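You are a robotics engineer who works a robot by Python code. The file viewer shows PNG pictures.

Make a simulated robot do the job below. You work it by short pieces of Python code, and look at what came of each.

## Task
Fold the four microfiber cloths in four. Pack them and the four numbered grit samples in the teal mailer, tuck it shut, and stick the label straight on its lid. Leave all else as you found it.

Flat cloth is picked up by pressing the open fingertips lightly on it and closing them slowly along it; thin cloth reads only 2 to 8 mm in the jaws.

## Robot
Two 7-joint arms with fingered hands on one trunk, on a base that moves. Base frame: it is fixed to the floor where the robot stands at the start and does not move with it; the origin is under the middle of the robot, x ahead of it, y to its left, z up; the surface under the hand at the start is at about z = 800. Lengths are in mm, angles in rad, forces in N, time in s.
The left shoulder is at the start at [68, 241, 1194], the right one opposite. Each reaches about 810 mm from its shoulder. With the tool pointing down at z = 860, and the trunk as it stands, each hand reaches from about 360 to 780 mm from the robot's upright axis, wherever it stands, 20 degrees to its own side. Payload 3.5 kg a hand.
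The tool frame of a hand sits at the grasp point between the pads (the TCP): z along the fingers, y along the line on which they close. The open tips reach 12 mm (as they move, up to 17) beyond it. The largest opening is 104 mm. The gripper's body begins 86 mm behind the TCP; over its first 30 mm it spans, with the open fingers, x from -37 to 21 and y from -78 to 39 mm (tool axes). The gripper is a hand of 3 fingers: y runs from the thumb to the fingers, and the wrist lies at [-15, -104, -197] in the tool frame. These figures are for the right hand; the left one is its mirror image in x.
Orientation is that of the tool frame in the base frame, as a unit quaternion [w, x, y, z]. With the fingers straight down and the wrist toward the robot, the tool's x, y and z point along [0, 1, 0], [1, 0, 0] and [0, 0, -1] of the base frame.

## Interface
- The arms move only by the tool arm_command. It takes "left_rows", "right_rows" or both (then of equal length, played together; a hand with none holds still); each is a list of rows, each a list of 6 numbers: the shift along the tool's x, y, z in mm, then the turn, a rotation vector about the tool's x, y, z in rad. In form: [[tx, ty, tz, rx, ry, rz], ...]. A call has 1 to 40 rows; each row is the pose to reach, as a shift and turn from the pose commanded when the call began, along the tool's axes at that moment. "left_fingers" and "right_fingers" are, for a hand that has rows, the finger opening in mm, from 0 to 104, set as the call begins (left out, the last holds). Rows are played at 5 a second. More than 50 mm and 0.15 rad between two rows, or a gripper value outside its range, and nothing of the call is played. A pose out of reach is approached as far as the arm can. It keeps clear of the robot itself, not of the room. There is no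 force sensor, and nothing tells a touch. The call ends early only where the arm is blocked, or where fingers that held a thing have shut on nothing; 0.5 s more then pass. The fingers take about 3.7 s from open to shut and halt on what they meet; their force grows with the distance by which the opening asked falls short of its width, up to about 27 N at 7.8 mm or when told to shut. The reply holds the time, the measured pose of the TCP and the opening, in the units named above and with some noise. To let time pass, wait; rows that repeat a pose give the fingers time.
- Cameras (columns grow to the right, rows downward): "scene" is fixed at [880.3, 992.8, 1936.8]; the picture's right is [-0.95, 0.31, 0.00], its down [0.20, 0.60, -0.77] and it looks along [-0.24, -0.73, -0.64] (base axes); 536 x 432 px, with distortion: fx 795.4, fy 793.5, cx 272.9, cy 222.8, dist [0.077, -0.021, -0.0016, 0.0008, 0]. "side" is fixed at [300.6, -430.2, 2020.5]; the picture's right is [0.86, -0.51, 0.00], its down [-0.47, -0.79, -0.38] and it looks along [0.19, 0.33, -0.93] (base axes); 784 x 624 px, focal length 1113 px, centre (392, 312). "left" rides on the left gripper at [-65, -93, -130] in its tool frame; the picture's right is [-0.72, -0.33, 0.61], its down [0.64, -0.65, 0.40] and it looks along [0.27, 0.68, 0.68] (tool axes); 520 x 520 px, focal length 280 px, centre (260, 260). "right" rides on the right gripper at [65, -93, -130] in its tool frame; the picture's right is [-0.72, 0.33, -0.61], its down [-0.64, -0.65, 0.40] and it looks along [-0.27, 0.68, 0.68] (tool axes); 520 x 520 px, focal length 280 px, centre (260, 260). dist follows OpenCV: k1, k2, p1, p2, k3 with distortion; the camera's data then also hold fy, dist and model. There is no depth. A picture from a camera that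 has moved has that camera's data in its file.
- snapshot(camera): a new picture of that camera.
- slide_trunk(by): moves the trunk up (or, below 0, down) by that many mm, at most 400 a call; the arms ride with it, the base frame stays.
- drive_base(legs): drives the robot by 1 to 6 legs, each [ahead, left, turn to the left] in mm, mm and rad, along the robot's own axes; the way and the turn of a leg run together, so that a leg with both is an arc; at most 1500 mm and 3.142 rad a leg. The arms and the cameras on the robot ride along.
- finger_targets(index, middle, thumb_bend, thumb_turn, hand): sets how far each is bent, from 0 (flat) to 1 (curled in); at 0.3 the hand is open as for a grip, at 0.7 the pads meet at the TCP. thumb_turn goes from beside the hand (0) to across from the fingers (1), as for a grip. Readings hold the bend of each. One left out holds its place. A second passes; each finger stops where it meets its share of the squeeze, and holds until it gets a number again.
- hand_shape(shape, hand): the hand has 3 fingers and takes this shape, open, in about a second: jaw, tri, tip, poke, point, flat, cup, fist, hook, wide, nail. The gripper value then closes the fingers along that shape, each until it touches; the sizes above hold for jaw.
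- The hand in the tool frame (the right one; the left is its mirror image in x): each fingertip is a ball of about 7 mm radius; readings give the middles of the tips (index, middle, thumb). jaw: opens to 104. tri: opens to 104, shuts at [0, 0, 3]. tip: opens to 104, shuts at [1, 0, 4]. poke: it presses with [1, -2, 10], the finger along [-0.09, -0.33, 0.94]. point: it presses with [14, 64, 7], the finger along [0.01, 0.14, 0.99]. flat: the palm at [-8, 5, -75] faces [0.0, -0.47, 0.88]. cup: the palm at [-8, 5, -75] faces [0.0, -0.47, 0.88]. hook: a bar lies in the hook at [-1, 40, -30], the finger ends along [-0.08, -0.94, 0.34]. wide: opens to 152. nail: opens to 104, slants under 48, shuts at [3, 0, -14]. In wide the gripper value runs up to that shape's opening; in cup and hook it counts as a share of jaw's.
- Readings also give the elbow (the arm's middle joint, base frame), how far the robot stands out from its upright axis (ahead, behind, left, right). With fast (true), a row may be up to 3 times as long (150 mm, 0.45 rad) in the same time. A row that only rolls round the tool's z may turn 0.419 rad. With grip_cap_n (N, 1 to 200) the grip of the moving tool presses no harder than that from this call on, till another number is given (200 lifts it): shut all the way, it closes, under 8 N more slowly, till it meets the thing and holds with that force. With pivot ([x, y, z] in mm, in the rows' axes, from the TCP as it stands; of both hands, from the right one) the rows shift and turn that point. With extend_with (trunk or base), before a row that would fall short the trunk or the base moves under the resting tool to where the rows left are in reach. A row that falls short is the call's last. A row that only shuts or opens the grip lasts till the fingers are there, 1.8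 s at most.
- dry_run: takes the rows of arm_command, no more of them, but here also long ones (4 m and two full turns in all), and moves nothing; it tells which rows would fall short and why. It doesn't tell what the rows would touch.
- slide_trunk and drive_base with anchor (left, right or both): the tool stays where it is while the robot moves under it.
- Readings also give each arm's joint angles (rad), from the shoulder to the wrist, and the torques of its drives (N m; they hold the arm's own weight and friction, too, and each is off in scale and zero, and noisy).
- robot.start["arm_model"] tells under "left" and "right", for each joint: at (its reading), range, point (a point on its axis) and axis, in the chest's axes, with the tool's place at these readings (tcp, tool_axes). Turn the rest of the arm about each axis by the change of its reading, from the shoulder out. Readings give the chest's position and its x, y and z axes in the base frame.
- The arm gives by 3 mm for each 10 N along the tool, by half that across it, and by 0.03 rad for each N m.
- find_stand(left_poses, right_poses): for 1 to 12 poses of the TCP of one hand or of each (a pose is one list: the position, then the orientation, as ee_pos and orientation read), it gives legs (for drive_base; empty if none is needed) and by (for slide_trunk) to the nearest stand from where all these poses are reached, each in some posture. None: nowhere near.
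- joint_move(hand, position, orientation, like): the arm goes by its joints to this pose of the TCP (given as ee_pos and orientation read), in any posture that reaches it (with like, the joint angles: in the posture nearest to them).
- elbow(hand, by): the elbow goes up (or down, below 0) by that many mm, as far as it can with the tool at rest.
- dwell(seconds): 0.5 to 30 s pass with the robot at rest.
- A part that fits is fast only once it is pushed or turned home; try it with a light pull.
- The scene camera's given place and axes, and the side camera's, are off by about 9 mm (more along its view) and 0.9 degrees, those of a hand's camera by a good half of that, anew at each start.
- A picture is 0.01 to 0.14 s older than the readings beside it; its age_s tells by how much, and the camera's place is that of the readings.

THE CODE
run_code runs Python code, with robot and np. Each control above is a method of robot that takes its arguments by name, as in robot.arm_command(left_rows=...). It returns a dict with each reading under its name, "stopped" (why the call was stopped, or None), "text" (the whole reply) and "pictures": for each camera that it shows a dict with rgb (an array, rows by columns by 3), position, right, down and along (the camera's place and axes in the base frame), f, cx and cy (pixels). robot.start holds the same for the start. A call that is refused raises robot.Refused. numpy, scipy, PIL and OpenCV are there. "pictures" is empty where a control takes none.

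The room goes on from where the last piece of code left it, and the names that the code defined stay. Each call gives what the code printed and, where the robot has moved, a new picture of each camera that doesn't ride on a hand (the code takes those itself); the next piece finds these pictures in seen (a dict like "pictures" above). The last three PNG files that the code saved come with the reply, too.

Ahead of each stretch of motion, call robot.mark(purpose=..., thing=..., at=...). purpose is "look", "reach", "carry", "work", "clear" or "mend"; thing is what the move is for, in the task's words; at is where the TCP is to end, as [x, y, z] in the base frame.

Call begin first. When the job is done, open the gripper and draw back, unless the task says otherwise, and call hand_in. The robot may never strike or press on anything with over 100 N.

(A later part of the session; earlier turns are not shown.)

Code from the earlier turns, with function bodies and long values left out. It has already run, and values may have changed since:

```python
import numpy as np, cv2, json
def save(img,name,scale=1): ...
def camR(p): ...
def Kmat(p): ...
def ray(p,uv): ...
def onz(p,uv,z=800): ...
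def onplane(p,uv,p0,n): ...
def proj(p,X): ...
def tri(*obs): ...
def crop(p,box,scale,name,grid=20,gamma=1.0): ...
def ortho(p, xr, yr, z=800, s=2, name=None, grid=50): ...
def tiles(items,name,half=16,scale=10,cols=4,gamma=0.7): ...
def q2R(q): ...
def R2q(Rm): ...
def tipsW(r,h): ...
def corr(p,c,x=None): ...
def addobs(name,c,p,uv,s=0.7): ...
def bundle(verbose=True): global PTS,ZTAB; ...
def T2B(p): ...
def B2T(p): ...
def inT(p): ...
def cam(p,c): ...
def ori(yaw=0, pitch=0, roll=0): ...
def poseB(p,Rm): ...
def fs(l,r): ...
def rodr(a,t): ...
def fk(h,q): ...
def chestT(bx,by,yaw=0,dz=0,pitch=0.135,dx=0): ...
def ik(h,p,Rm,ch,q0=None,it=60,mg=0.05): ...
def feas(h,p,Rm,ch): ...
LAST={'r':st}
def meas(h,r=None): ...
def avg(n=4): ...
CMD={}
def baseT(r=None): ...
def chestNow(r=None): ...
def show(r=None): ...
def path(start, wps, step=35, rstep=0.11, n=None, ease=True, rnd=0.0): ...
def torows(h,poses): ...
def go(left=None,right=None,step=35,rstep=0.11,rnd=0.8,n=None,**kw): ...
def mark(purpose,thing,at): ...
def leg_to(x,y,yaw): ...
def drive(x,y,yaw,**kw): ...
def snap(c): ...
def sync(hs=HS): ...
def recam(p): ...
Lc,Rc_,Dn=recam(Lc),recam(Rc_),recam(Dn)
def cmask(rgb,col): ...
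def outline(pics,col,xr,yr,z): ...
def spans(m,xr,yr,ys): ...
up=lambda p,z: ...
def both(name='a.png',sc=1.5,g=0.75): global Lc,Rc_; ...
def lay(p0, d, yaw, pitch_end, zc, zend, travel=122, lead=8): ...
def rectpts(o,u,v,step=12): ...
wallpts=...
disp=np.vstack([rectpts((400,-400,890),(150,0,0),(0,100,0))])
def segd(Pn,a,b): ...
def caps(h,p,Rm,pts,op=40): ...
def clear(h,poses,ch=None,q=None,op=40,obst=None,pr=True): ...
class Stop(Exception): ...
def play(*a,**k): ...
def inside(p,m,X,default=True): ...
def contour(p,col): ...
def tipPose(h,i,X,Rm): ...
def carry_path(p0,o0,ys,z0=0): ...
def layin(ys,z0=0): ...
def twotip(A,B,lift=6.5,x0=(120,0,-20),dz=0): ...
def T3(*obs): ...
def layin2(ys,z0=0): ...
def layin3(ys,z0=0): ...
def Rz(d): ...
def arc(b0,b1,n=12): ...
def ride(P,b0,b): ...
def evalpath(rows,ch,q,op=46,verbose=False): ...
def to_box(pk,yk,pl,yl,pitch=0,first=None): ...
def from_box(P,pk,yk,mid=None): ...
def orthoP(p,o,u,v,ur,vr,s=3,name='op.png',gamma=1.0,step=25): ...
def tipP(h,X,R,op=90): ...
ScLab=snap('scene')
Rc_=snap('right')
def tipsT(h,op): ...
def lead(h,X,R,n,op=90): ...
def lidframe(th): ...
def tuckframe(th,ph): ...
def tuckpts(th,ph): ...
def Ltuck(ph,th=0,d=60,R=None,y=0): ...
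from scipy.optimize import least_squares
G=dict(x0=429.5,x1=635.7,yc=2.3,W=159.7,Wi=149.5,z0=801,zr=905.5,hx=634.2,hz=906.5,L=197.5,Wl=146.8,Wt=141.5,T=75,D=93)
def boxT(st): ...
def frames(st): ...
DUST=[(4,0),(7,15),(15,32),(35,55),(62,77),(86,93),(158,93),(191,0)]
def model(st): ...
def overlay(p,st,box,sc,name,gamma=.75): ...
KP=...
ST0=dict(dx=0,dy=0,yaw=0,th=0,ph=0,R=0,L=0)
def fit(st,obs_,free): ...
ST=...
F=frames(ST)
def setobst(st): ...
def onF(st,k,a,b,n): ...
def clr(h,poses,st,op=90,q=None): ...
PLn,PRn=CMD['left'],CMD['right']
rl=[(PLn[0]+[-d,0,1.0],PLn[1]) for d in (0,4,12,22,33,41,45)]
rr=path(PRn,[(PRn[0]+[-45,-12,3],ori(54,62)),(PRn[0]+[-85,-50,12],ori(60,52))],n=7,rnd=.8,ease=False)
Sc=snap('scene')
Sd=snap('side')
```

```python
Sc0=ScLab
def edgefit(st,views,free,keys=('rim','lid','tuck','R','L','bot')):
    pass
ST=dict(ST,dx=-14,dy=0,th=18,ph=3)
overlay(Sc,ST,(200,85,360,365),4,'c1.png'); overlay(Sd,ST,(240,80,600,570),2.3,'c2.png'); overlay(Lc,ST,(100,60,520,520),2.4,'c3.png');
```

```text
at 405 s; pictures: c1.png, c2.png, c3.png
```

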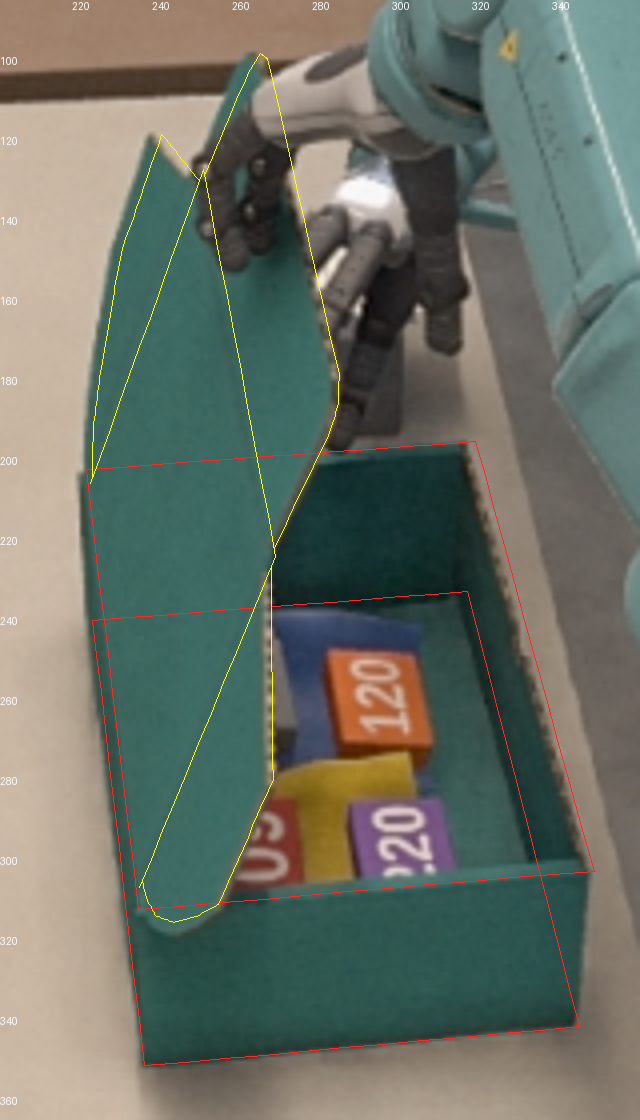

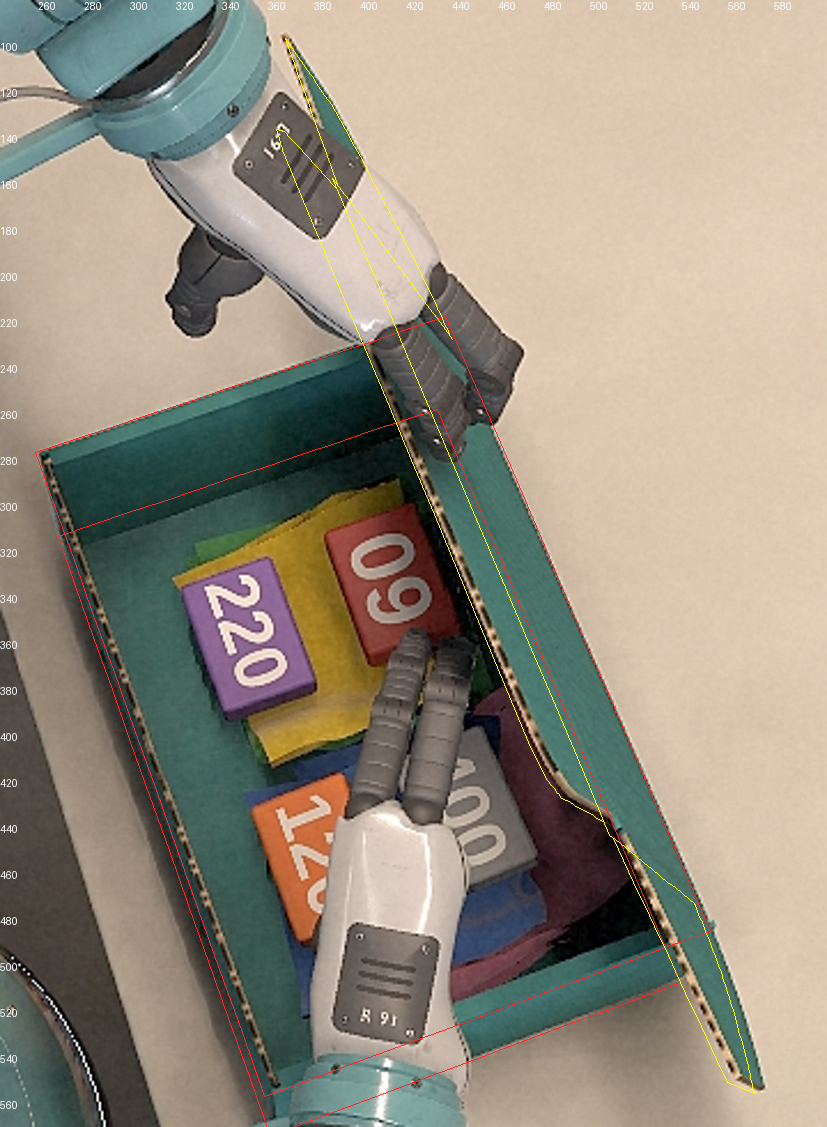

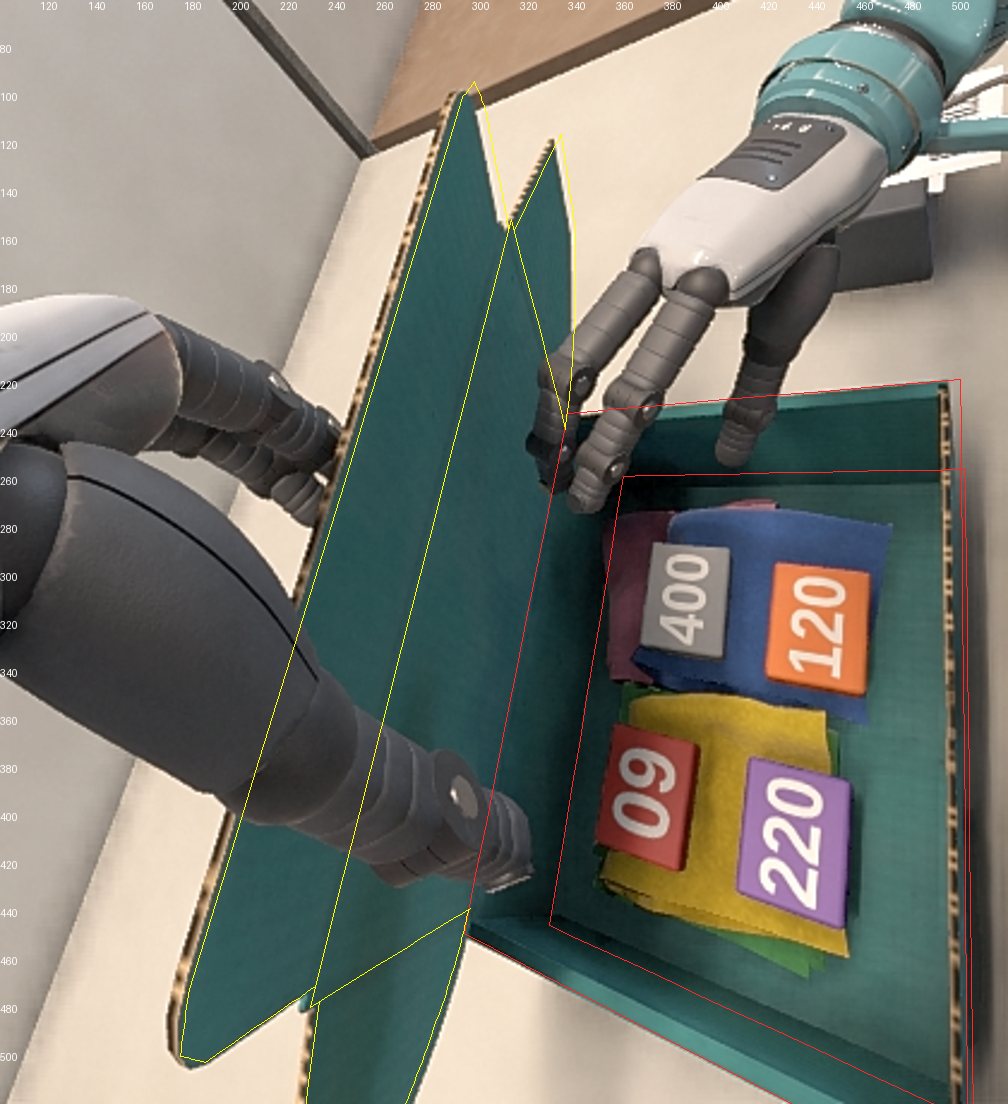

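```python
ST=dict(ST,dx=-11,dy=0,yaw=1.9,th=17,ph=2)
def fork(h,st,gam,pitch=20,dT=80,sT=118,op=58,off=8.7,tilt=1.0):
    k='R' if h=='right' else 'L'; O,a,b,n=frames(st)[k]
    X=O+sT*a+dT*b-off*n
    O2,a2,b2,n2=frames(dict(st,th=st['th']*tilt))[k]
    g=np.radians(gam); p=np.radians(pitch)
    y0=-b2*np.cos(g)+n2*np.sin(g); z0=-a2
    y=y0*np.cos(p)-z0*np.sin(p); z=z0*np.cos(p)+y0*np.sin(p)
    R=np.column_stack([np.cross(y,z),y,z])
    return (X-R@tipsT(h,op)[2],R)
def tipsIn(h,P,st,k,op=58):
    F=frames(st)[k]; T_=tipsT(h,op)@P[1].T+P[0]
    return np.round((T_-F[0])@np.array(F[1:]).T,1).tolist()
for th in (0,8,16):
  q={h:np.array(LAST['r'][h+'_joint angles']) for h in ('left','right')}
  print('theta',th)
  for ph,gam,sT in [(0,30,200),(0,30,118),(0,23.6,118),(30,23.6,118),(60,23.6,118),(75,30,118),(90,40,118),(105,50,118),(105,50,200)]:
    st=dict(ST,th=th,R=ph,L=ph); out=[]
    for h in ('right',):
        P=fork(h,st,gam,sT=sT); c=clear(h,[P],op=58,obst=setobst(st),q=q[h],pr=False)
        if c[1]>1:
            f_=feas(h,P[0],P[1],chestNow()); c=clear(h,[P],op=58,obst=setobst(st),q=f_[0],pr=False)
        q[h]=c[2]
        print(ph,gam,sT,np.round(P[0]),{k:v[:2] for k,v in c[0].items() if v[0]<30},round(float(c[1])),np.round(c[2],1),'wr',np.round(c[3][5]),'el',np.round(c[3][3]))
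print(tipsIn('right',fork('right',ST,23.6),ST,'R'),tipsIn('left',fork('left',ST,23.6),ST,'L'))
```

```text
theta 0
0 30 200 [ 622. -193. 1122.] {'lid': (26, 'fing'), 'tuck': (16, 'fing2')} 0 [ 1.8  0.5 -1.5  0.7  2.5 -2.  -1.6] wr [ 722. -325. 1272.] el [ 447. -353. 1227.]
0 30 118 [ 622. -193. 1040.] {'lid': (15, 'fing2'), 'tuck': (21, 'fing2'), 'R': (0, 'thumb')} 0 [ 1.7  0.5 -1.5  0.7  2.5 -1.8 -1.7] wr [ 722. -325. 1190.] el [ 445. -362. 1186.]
0 23.6 118 [ 625. -191. 1040.] {'lid': (7, 'fing2'), 'tuck': (14, 'fing2'), 'R': (0, 'thumb')} 0 [ 1.7  0.6 -1.5  0.9  2.5 -1.7 -1.6] wr [ 710. -334. 1190.] el [ 435. -383. 1185.]
30 23.6 118 [ 601. -183. 1040.] {'lid': (7, 'fing2'), 'tuck': (12, 'fing2'), 'R': (0, 'thumb')} 0 [ 1.6  1.  -1.5  1.6  2.4 -1.  -1.1] wr [ 603. -349. 1190.] el [ 355. -479. 1185.]
60 23.6 118 [ 583. -163. 1040.] {'lid': (4, 'fing2'), 'tuck': (10, 'fing2'), 'R': (0, 'thumb')} 0 [ 1.9  1.2 -1.8  2.1  1.7 -0.5 -0.1] wr [ 502. -308. 1190.] el [ 309. -509. 1213.]
75 30 118 [ 577. -148. 1040.] {'lid': (6, 'fing2'), 'tuck': (12, 'fing2'), 'R': (0, 'thumb')} 0 [ 1.9  1.2 -1.8  2.2  1.2 -0.5  0.5] wr [ 475. -280. 1190.] el [ 313. -506. 1219.]
90 40 118 [ 573. -130. 1040.] {'lid': (7, 'fing2'), 'tuck': (12, 'fing2'), 'R': (0, 'thumb')} 0 [ 1.9  1.1 -1.8  2.3  0.9 -0.6  0.8] wr [ 460. -252. 1190.] el [ 328. -498. 1217.]
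105 50 118 [ 575. -111. 1040.] {'lid': (3, 'fing2'), 'tuck': (9, 'fing2'), 'R': (0, 'thumb')} 0 [ 1.8  1.  -1.7  2.3  0.8 -0.8  1. ] wr [ 451. -223. 1190.] el [ 350. -483. 1214.]
105 50 200 [ 575. -111. 1122.] {'lid': (21, 'fing'), 'tuck': (0, 'fing2')} 0 [ 2.1  1.  -1.7  2.3  1.1 -0.8  0.9] wr [ 451. -223. 1272.] el [ 343. -481. 1257.]
theta 8
0 30 200 [ 592. -194. 1119.] {'lid': (26, 'fing'), 'tuck': (16, 'fing2')} 0 [ 1.5  0.6 -0.8  1.2  2.1 -1.9 -1.4] wr [ 670. -327. 1280.] el [ 426. -397. 1164.]
0 30 118 [ 603. -193. 1038.] {'lid': (15, 'fing2'), 'tuck': (21, 'fing2'), 'R': (0, 'thumb')} 0 [ 1.4  0.6 -0.9  1.1  2.1 -1.8 -1.5] wr [ 682. -326. 1199.] el [ 420. -395. 1129.]
0 23.6 118 [ 607. -191. 1038.] {'lid': (7, 'fing2'), 'tuck': (14, 'fing2'), 'R': (0, 'thumb')} 0 [ 1.3  0.7 -0.9  1.2  2.1 -1.7 -1.5] wr [ 670. -335. 1198.] el [ 410. -407. 1123.]
30 23.6 118 [ 582. -183. 1035.] {'lid': (7, 'fing2'), 'tuck': (12, 'fing2'), 'R': (0, 'thumb')} 0 [ 1.1  1.  -0.8  1.8  2.  -1.2 -1. ] wr [ 564. -350. 1183.] el [ 329. -481. 1104.]
60 23.6 118 [ 565. -164. 1032.] {'lid': (4, 'fing2'), 'tuck': (10, 'fing2'), 'R': (0, 'thumb')} 0 [ 1.   1.2 -0.9  2.2  1.4 -0.7 -0.1] wr [ 464. -310. 1169.] el [ 279. -515. 1126.]
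75 30 118 [ 559. -149. 1032.] {'lid': (6, 'fing2'), 'tuck': (12, 'fing2'), 'R': (0, 'thumb')} 0 [ 0.9  1.2 -0.8  2.4  1.  -0.7  0.4] wr [ 437. -281. 1165.] el [ 284. -510. 1114.]
90 40 118 [ 555. -131. 1031.] {'lid': (7, 'fing2'), 'tuck': (12, 'fing2'), 'R': (0, 'thumb')} 0 [ 0.9  1.1 -0.8  2.4  0.7 -0.9  0.6] wr [ 422. -253. 1163.] el [ 299. -495. 1095.]
105 50 118 [ 557. -112. 1031.] {'lid': (3, 'fing2'), 'tuck': (9, 'fing2'), 'R': (0, 'thumb')} 0 [ 0.9  0.9 -0.9  2.5  0.6 -1.1  0.7] wr [ 414. -224. 1162.] el [ 321. -473. 1074.]
105 50 200 [ 545. -112. 1113.] {'lid': (21, 'fing'), 'tuck': (0, 'fing2')} 5 [ 0.9  0.5 -0.3  2.5  0.8 -1.6  0.4] wr [ 409. -225. 1246.] el [ 369. -375. 1013.]
theta 16
0 30 200 [ 563. -194. 1111.] {'lid': (26, 'fing'), 'tuck': (16, 'fing2')} 0 [ 1.4  0.8 -0.8  1.5  2.1 -1.8 -1.4] wr [ 618. -329. 1282.] el [ 397. -433. 1147.]
0 30 118 [ 585. -194. 1033.] {'lid': (15, 'fing2'), 'tuck': (21, 'fing2'), 'R': (0, 'thumb')} 0 [ 1.3  0.7 -0.8  1.4  2.  -1.7 -1.5] wr [ 641. -328. 1203.] el [ 394. -426. 1115.]
0 23.6 118 [ 588. -192. 1034.] {'lid': (7, 'fing2'), 'tuck': (14, 'fing2'), 'R': (0, 'thumb')} 0 [ 1.2  0.8 -0.8  1.5  2.  -1.6 -1.5] wr [ 629. -336. 1200.] el [ 383. -436. 1111.]
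30 23.6 118 [ 565. -184. 1027.] {'lid': (7, 'fing2'), 'tuck': (12, 'fing2'), 'R': (0, 'thumb')} 0 [ 0.9  1.1 -0.7  1.9  2.  -1.  -1.1] wr [ 526. -351. 1170.] el [ 298. -499. 1102.]
60 23.6 118 [ 548. -164. 1022.] {'lid': (4, 'fing2'), 'tuck': (10, 'fing2'), 'R': (0, 'thumb')} 0 [ 0.8  1.3 -0.8  2.4  1.1 -0.5  0. ] wr [ 429. -311. 1143.] el [ 249. -524. 1123.]
75 30 118 [ 542. -150. 1021.] {'lid': (6, 'fing2'), 'tuck': (12, 'fing2'), 'R': (0, 'thumb')} 1 [ 0.3  0.7 -0.1  2.5  0.9 -1.1 -0.1] wr [ 404. -283. 1135.] el [ 235. -427.  966.]
90 40 118 [ 538. -131. 1020.] {'lid': (7, 'fing2'), 'tuck': (12, 'fing2'), 'R': (0, 'thumb')} 14 [ 0.4  0.8 -0.3  2.5  0.7 -1.   0.1] wr [ 405. -262. 1130.] el [ 249. -442.  983.]
105 50 118 [ 540. -113. 1020.] {'lid': (3, 'fing2'), 'tuck': (9, 'fing2'), 'R': (0, 'thumb')} 20 [ 0.5  0.7 -0.5  2.5  0.5 -1.   0.3] wr [ 405. -233. 1128.] el [ 272. -435.  987.]
105 50 200 [ 517. -113. 1099.] {'lid': (21, 'fing'), 'tuck': (0, 'fing2')} 42 [ 0.8  0.7 -0.4  2.5  0.9 -1.4  0.4] wr [ 412. -237. 1231.] el [ 347. -422. 1031.]
[[142.3, 19.8, 24.1], [142.3, 13.0, 8.6], [118.0, 80.0, -8.7]] [[142.3, 19.8, 24.1], [142.3, 13.0, 8.6], [118.0, 80.0, -8.7]]
at 405 s; pictures: none, as the robot has not moved
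```

```python
sh=dict(ST,th=5,ph=0,R=0,L=0)
HR=fork('right',sh,30,sT=212,dT=95); HL=fork('left',sh,30,sT=212,dT=95)
oL0=CMD['left'][1]
def Lt(th,dz=0,y=0): 
    s=dict(ST,th=th,ph=0); return lead('left',onF(s,'tuck',60,y,-9.5)+[0,0,dz],oL0,frames(s)['tuck'][3])
wl=[Lt(13),Lt(8),Lt(3,4,5),Lt(0,38,25),(np.array([610,150,1205.]),ori(-80,8)),(HL[0]+[0,8,45],HL[1]),HL]
wr=[(np.array([490,-130,1060.]),ori(72,42)),(np.array([520,-215,1135.]),ori(98,28)),(HR[0]+[-10,-6,22],HR[1]),HR]
n=17
rl=path(CMD['left'],wl,n=n,rnd=.7); rr=path(CMD['right'],wr,n=n,rnd=.8)
for th in (0,17):
    print(th,clr('left',rl[5:],dict(ST,th=th,ph=0),op=66),clr('right',rr,dict(ST,th=th,ph=0),op=66))
print([np.round(p[0]).tolist() for p in rl])
r=play(left=rl,right=rr,dry=True); print(r['text'][:300])
```

```text
0 ({'walls': (220, 'thumb'), 'disp': (479, 'fing'), 'lid': (53, 'fing'), 'tuck': (8, 'fing'), 'R': (225, 'fing'), 'L': (43, 'thumb')}, 0.1, array([ 410.,  413., 1193.])) ({'walls': (72, 'thumb2'), 'disp': (118, 'wrist'), 'lid': (53, 'fing'), 'tuck': (44, 'fing'), 'R': (43, 'thumb'), 'L': (212, 'fing')}, 0.1, array([ 431., -391., 1196.]))
17 ({'walls': (220, 'thumb'), 'disp': (479, 'fing'), 'lid': (42, 'fing'), 'tuck': (28, 'fing2'), 'R': (236, 'fing'), 'L': (47, 'fing')}, 0.1, array([ 410.,  413., 1193.])) ({'walls': (72, 'thumb2'), 'disp': (118, 'wrist'), 'lid': (35, 'fing2'), 'tuck': (23, 'fing2'), 'R': (47, 'fing'), 'L': (196, 'fing')}, 0.1, array([ 431., -391., 1196.]))
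[[534.0, 44.0, 1160.0], [569.0, 48.0, 1169.0], [592.0, 62.0, 1188.0], [600.0, 78.0, 1205.0], [602.0, 93.0, 1206.0], [604.0, 108.0, 1205.0], [606.0, 122.0, 1205.0], [608.0, 137.0, 1205.0], [609.0, 151.0, 1204.0], [606.0, 164.0, 1200.0], [602.0, 177.0, 1195.0], [599.0, 190.0, 1190.0], [595.0, 203.0, 1186.0], [591.0, 216.0, 1181.0], [589.0, 222.0, 1166.0], [588.0, 220.0, 1144.0], [588.0, 218.0, 1132.0]]
dry: every row is in reach
left fingertips at the last pose, as now bent (base frame): [[583.0, 54.0, 1144.0], [596.0, 43.0, 1145.0], [655.0, 124.0, 1114.0]]
right fingertips at the last pose, as now bent (base frame): [[520.0, -286.0, 1144.0], [536.0, -280.0, 1145.0], [562.0, -377.0, 1114.0]]
every row is in reach
left fingertips at the last pose, as now bent (base frame): [[583.0, 54.0, 1144.0], [596.0, 43.0, 1145.0], [655.0, 124.0, 1114.0]]
right fingertips at the last pose, as now bent (base frame): [[520.0, -286.0, 1144.0], [536.0, -280.0, 1145.0], [562.0, -377.0, 1114.0]]
at 405 s; pictures: scene, side
```

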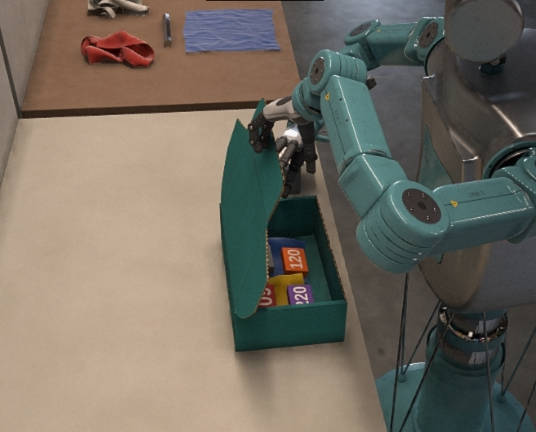

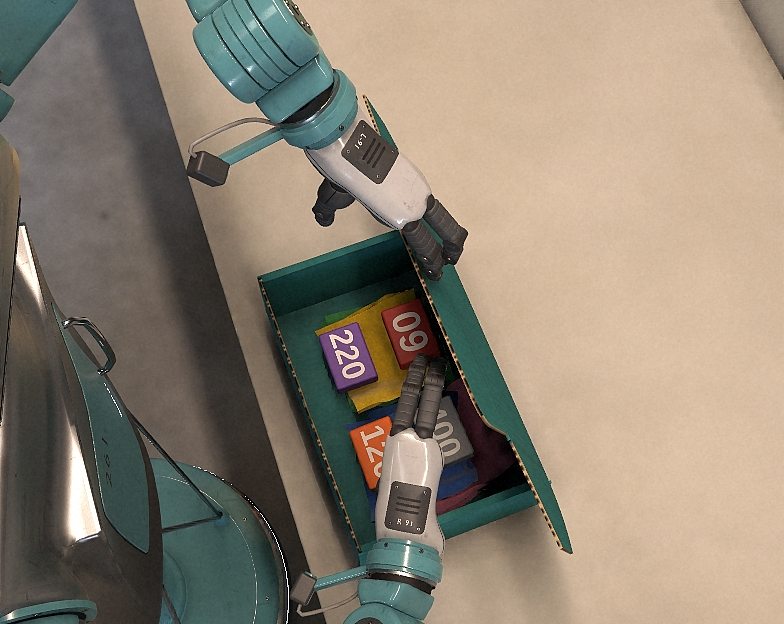

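```python
mark('reach','teal mailer side flaps',HR[0])
r=play(left=rl,right=rr,lf=58,rf=58,grip_cap_n=200)
Sc=snap('scene'); Sd=snap('side'); both('b.png')
ST=dict(ST,th=5,ph=0)
overlay(Sc,ST,(180,60,360,365),3.6,'c1.png'); overlay(Sd,ST,(240,40,680,600),2,'c2.png');
```

```text
t 408.7 stopped None base [92.5 -2.7  0.8] chest [ 144.4   -1.8 1198.9] pitch 0.134
  left [ 588.4  218.8 1131.9] err [-0.   1.1 -0.5] [-0.1 -0.1 -0.1] open 58.1 tips [[-6.0, 35.8, 3.8], [11.4, 36.8, 3.1], [0.1, -37.6, 3.3]] elbow [ 410.7  411.1 1189. ]
  right [ 601.8 -206.9 1132.3] err [-0.7  1.2 -0.1] [-0.   0.1  0.2] open 57.4 tips [[6.3, 36.1, 4.2], [-11.2, 35.5, 4.0], [-0.5, -35.1, 3.1]] elbow [ 433.5 -386.4 1187. ]
at 409 s; pictures: scene, side, b.png, c1.png, c2.png
```

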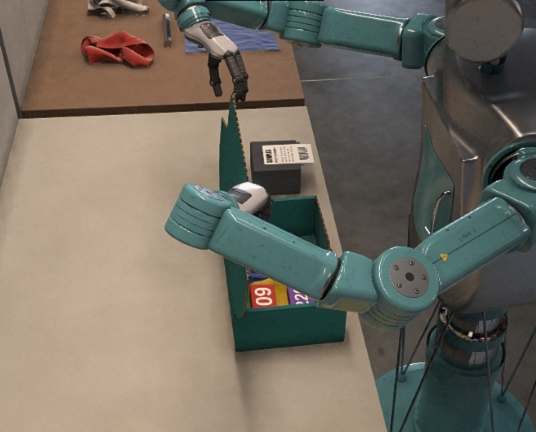

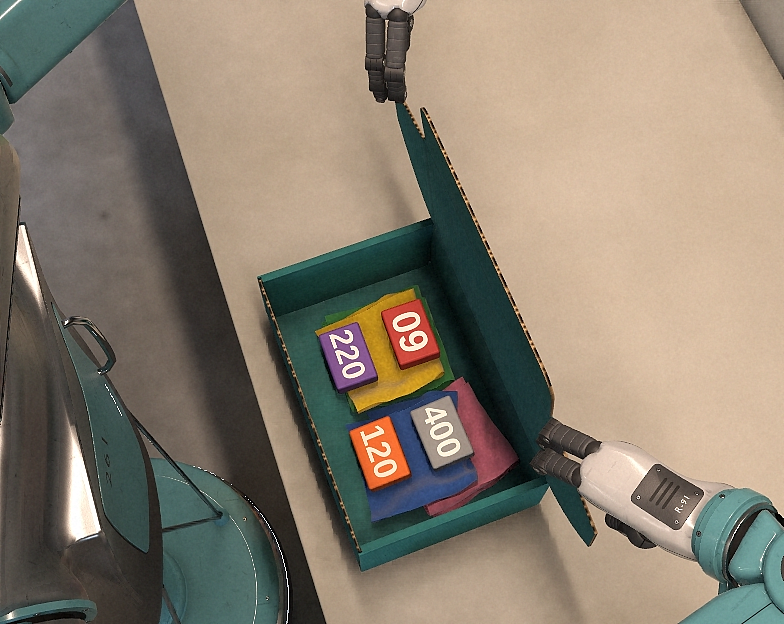

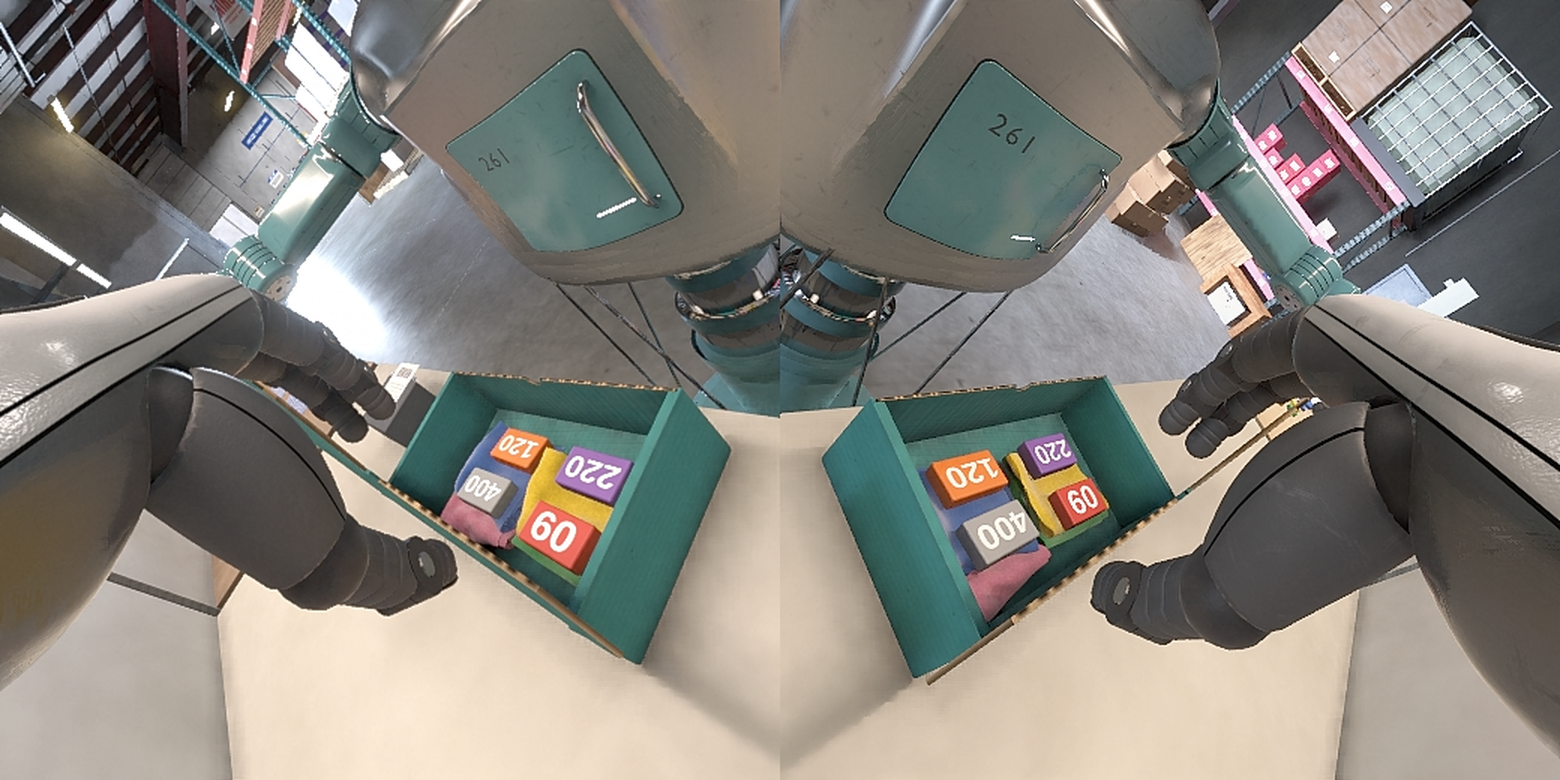

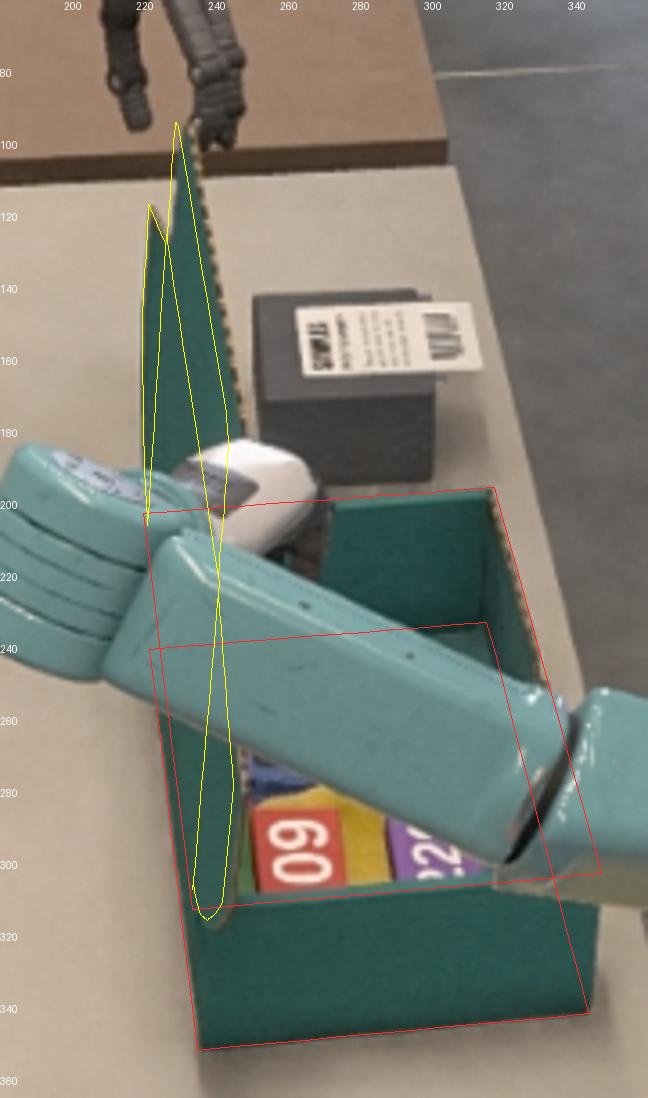

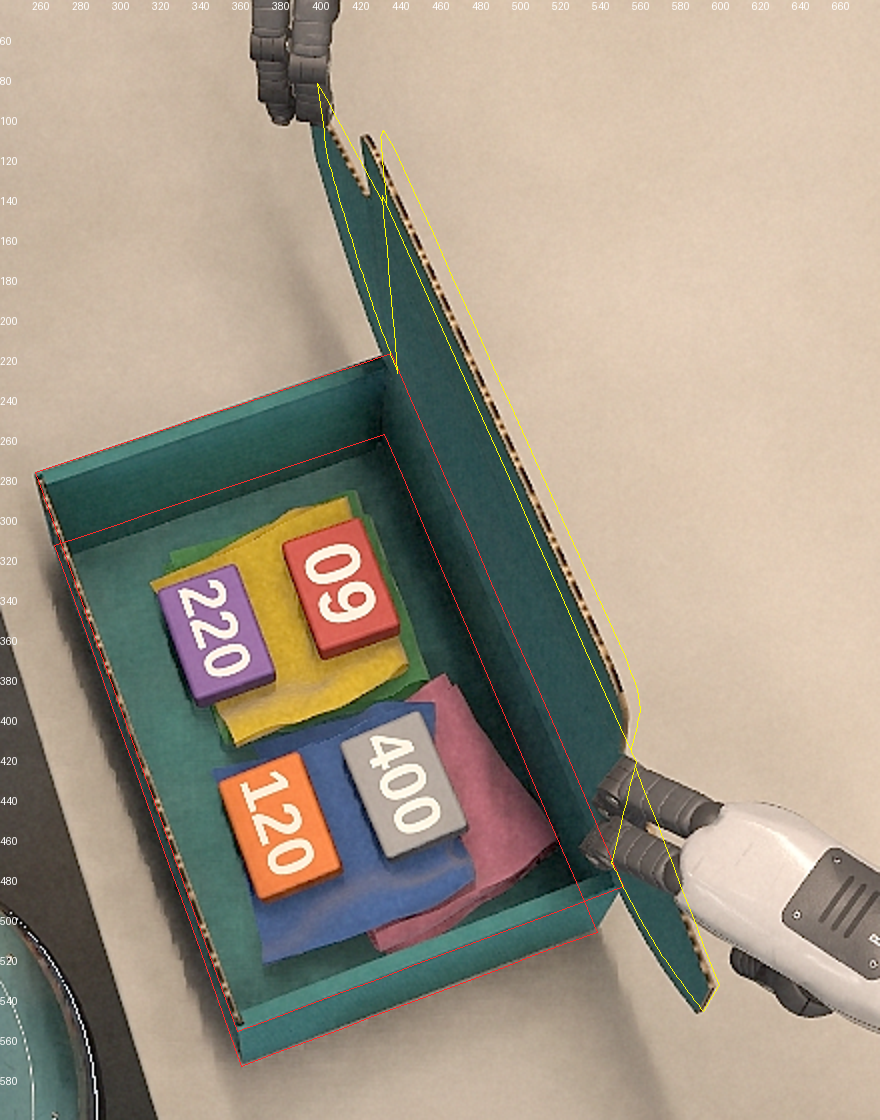

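```python
ST=dict(ST,th=5.8,ph=2)
overlay(Lc,ST,(140,220,500,460),3,'c1.png'); overlay(Rc_,ST,(10,230,380,470),3,'c2.png')
print(tipsIn('right',meas('right'),ST,'R'),tipsIn('left',meas('left'),ST,'L'))
```

```text
[[236.7, 37.7, 28.1], [236.5, 29.1, 13.4], [211.8, 93.7, -11.1]] [[236.2, 40.0, 27.4], [236.0, 31.5, 12.7], [211.3, 96.1, -11.7]]
at 409 s; pictures: c1.png, c2.png
```

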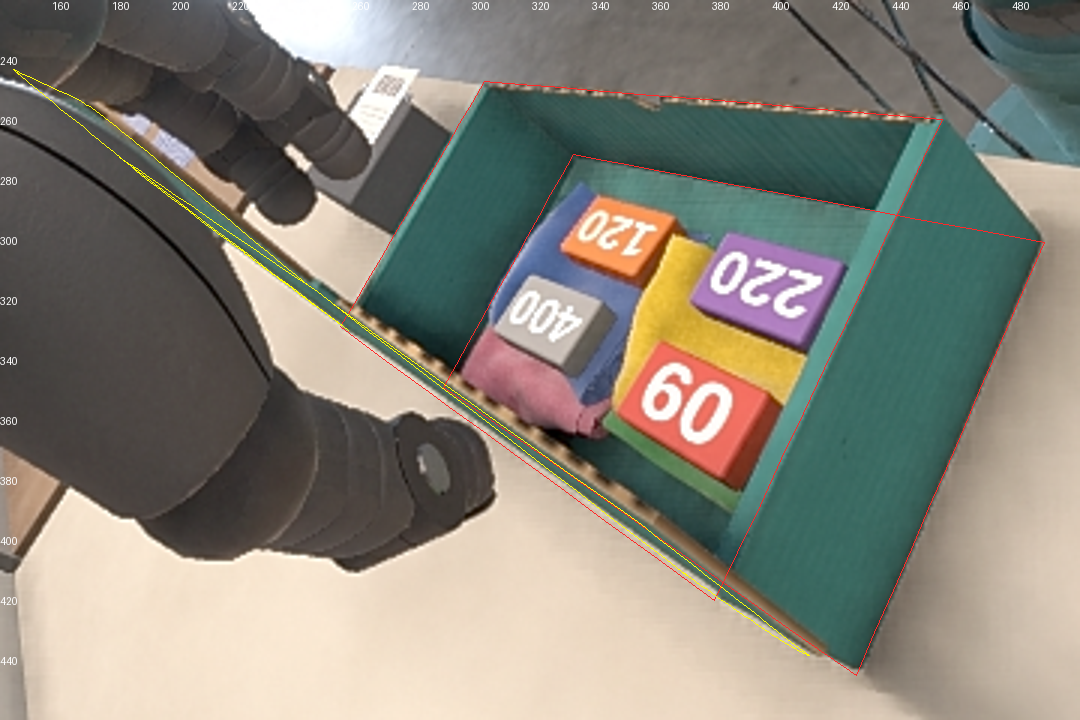

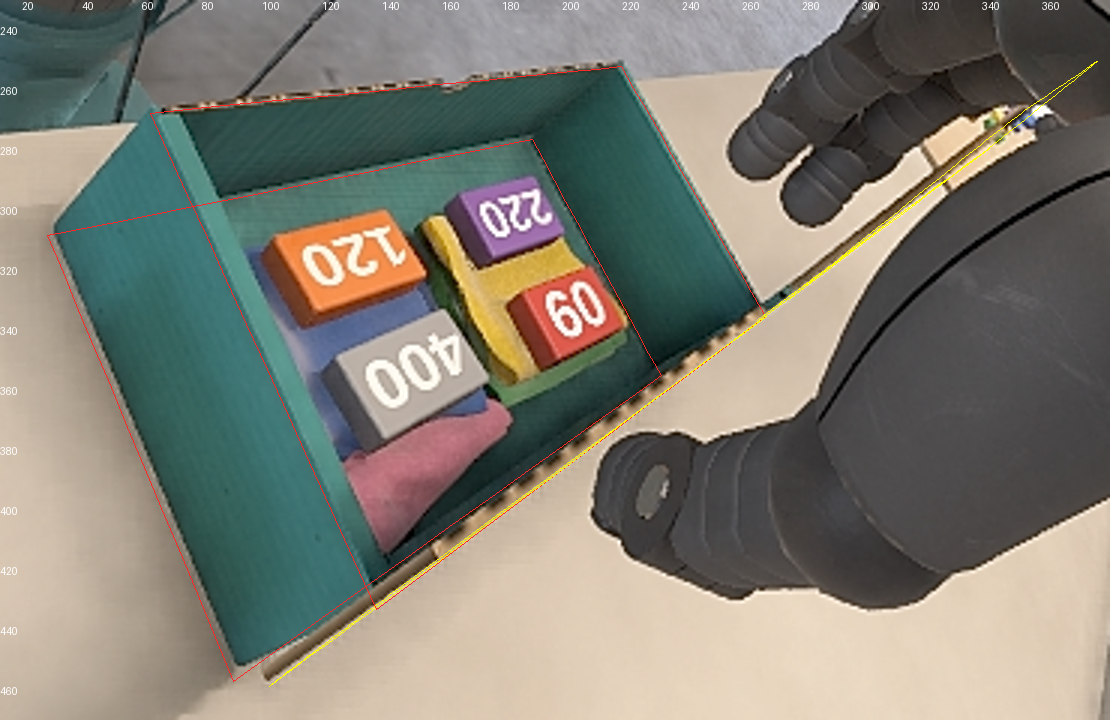

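```python
G['hx']=633.2; ST=dict(ST,th=6.3,ph=2)
wp=lambda h:[fork(h,ST,31,sT=180,dT=84,off=11.5),fork(h,ST,30.5,sT=150,dT=80,off=11.5),fork(h,ST,29,sT=118,dT=79,off=11)]
rl=path(CMD['left'],wp('left'),n=6,rnd=.5); rr=path(CMD['right'],wp('right'),n=6,rnd=.5)
print(clr('right',rr,ST,op=58),clr('left',rl,ST,op=58))
r=play(left=rl,right=rr)
both('b.png')
print(tipsIn('right',meas('right'),ST,'R'),tipsIn('left',meas('left'),ST,'L'))
```

```text
({'walls': (127, 'fing'), 'disp': (166, 'thumb'), 'lid': (11, 'fing2'), 'tuck': (15, 'fing2'), 'R': (2, 'thumb'), 'L': (292, 'fing2')}, 0.2, array([ 424., -393., 1142.])) ({'walls': (127, 'fing'), 'disp': (481, 'fing'), 'lid': (11, 'fing2'), 'tuck': (15, 'fing2'), 'R': (292, 'fing2'), 'L': (2, 'thumb')}, 0.1, array([ 403.,  415., 1145.]))
t 410.4 stopped None base [92.5 -2.7  0.8] chest [ 144.3   -1.7 1198.6] pitch 0.134
  left [ 596.   202.9 1038.7] err [0.1 1.2 0.1] [-0.   0.1 -0.1] open 58.1 tips [[-6.0, 35.8, 3.8], [11.4, 36.8, 3.1], [0.1, -37.6, 3.3]] elbow [ 402.8  414.5 1145. ]
  right [ 608.8 -190.9 1038.7] err [-0.2  0.8  0.1] [-0.   0.1  0.2] open 57.4 tips [[6.3, 36.1, 4.2], [-11.2, 35.5, 4.0], [0.3, -37.5, 2.9]] elbow [ 424.3 -391.4 1140. ]
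[[142.5, 21.4, 27.6], [142.4, 13.2, 12.7], [118.1, 78.2, -10.9]] [[142.4, 23.5, 27.2], [142.4, 15.2, 12.4], [118.0, 80.2, -11.2]]
at 410 s; pictures: scene, side, b.png
```

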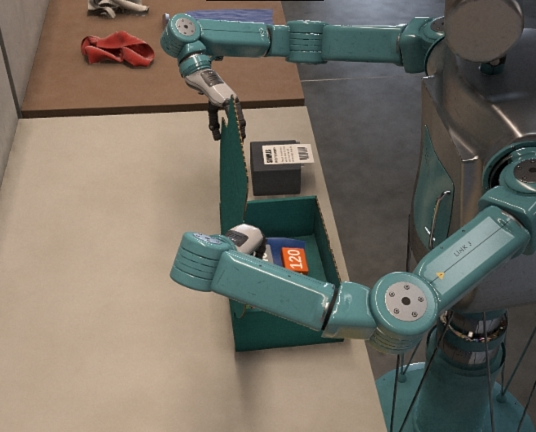

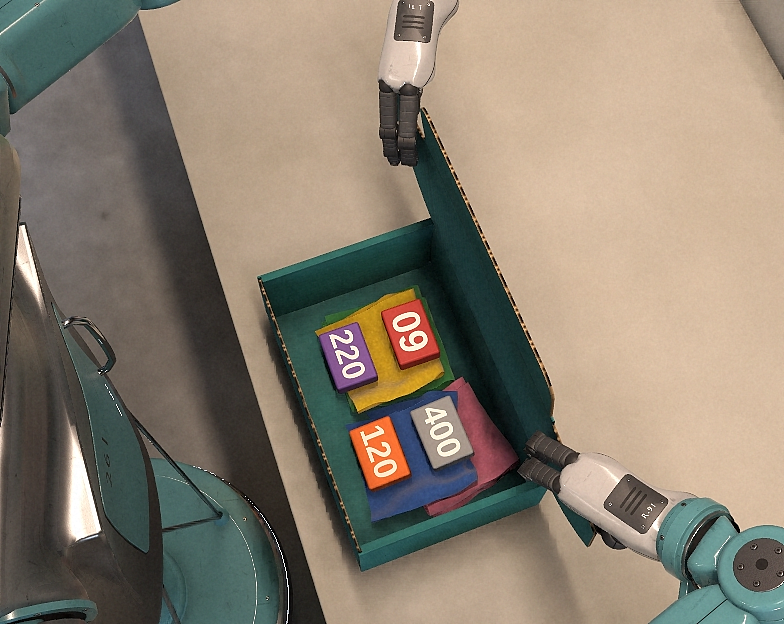

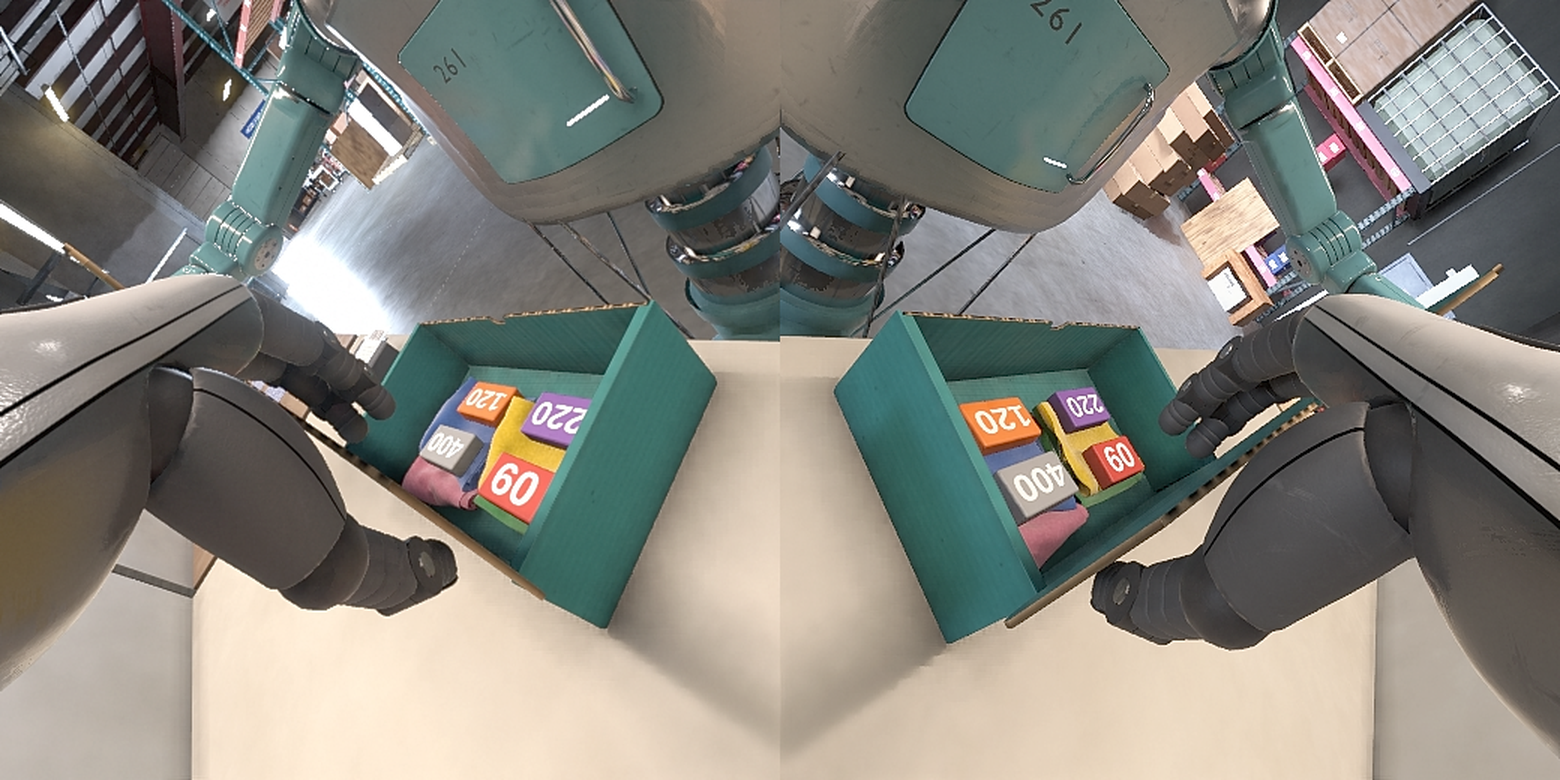

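```python
def fk2(h,ph,gam,**kw): return fork(h,dict(ST,R=ph,L=ph),gam,**kw)
seq=[(1,25),(5,23),(12,22),(20,22),(28,22),(35,22)]
mark('work','teal mailer side flaps',fk2('right',100,45)[0])
r=play(left=[fk2('left',p,g,dT=79) for p,g in seq],right=[fk2('right',p,g,dT=79) for p,g in seq])
Sc=snap('scene'); Sd=snap('side'); both('b.png')
st=dict(ST,R=35,L=35)
overlay(Sd,st,(240,40,680,600),2,'c2.png'); overlay(Rc_,st,(0,180,400,470),2.6,'c1.png');
```

```text
t 412.1 stopped None base [92.5 -2.7  0.8] chest [ 144.8   -1.6 1197.6] pitch 0.135
  left [ 570.6  189.2 1035.4] err [-0.3  1.  -0.4] [ 0.1 -0.1 -0.1] open 51.6 tips [[-6.1, 29.1, 3.8], [9.9, 34.1, 4.3], [1.9, -33.6, 3.4]] elbow [ 294.7  506.6 1144. ]
  right [ 582.6 -178.8 1036.2] err [-0.5  1.1  0.4] [-0.2 -0.4  0.4] open 58.3 tips [[6.3, 36.1, 4.2], [-11.2, 35.5, 4.0], [-1.0, -38.3, 3.9]] elbow [ 319.8 -494.1 1124. ]
at 412 s; pictures: scene, side, b.png, c2.png, c1.png
```

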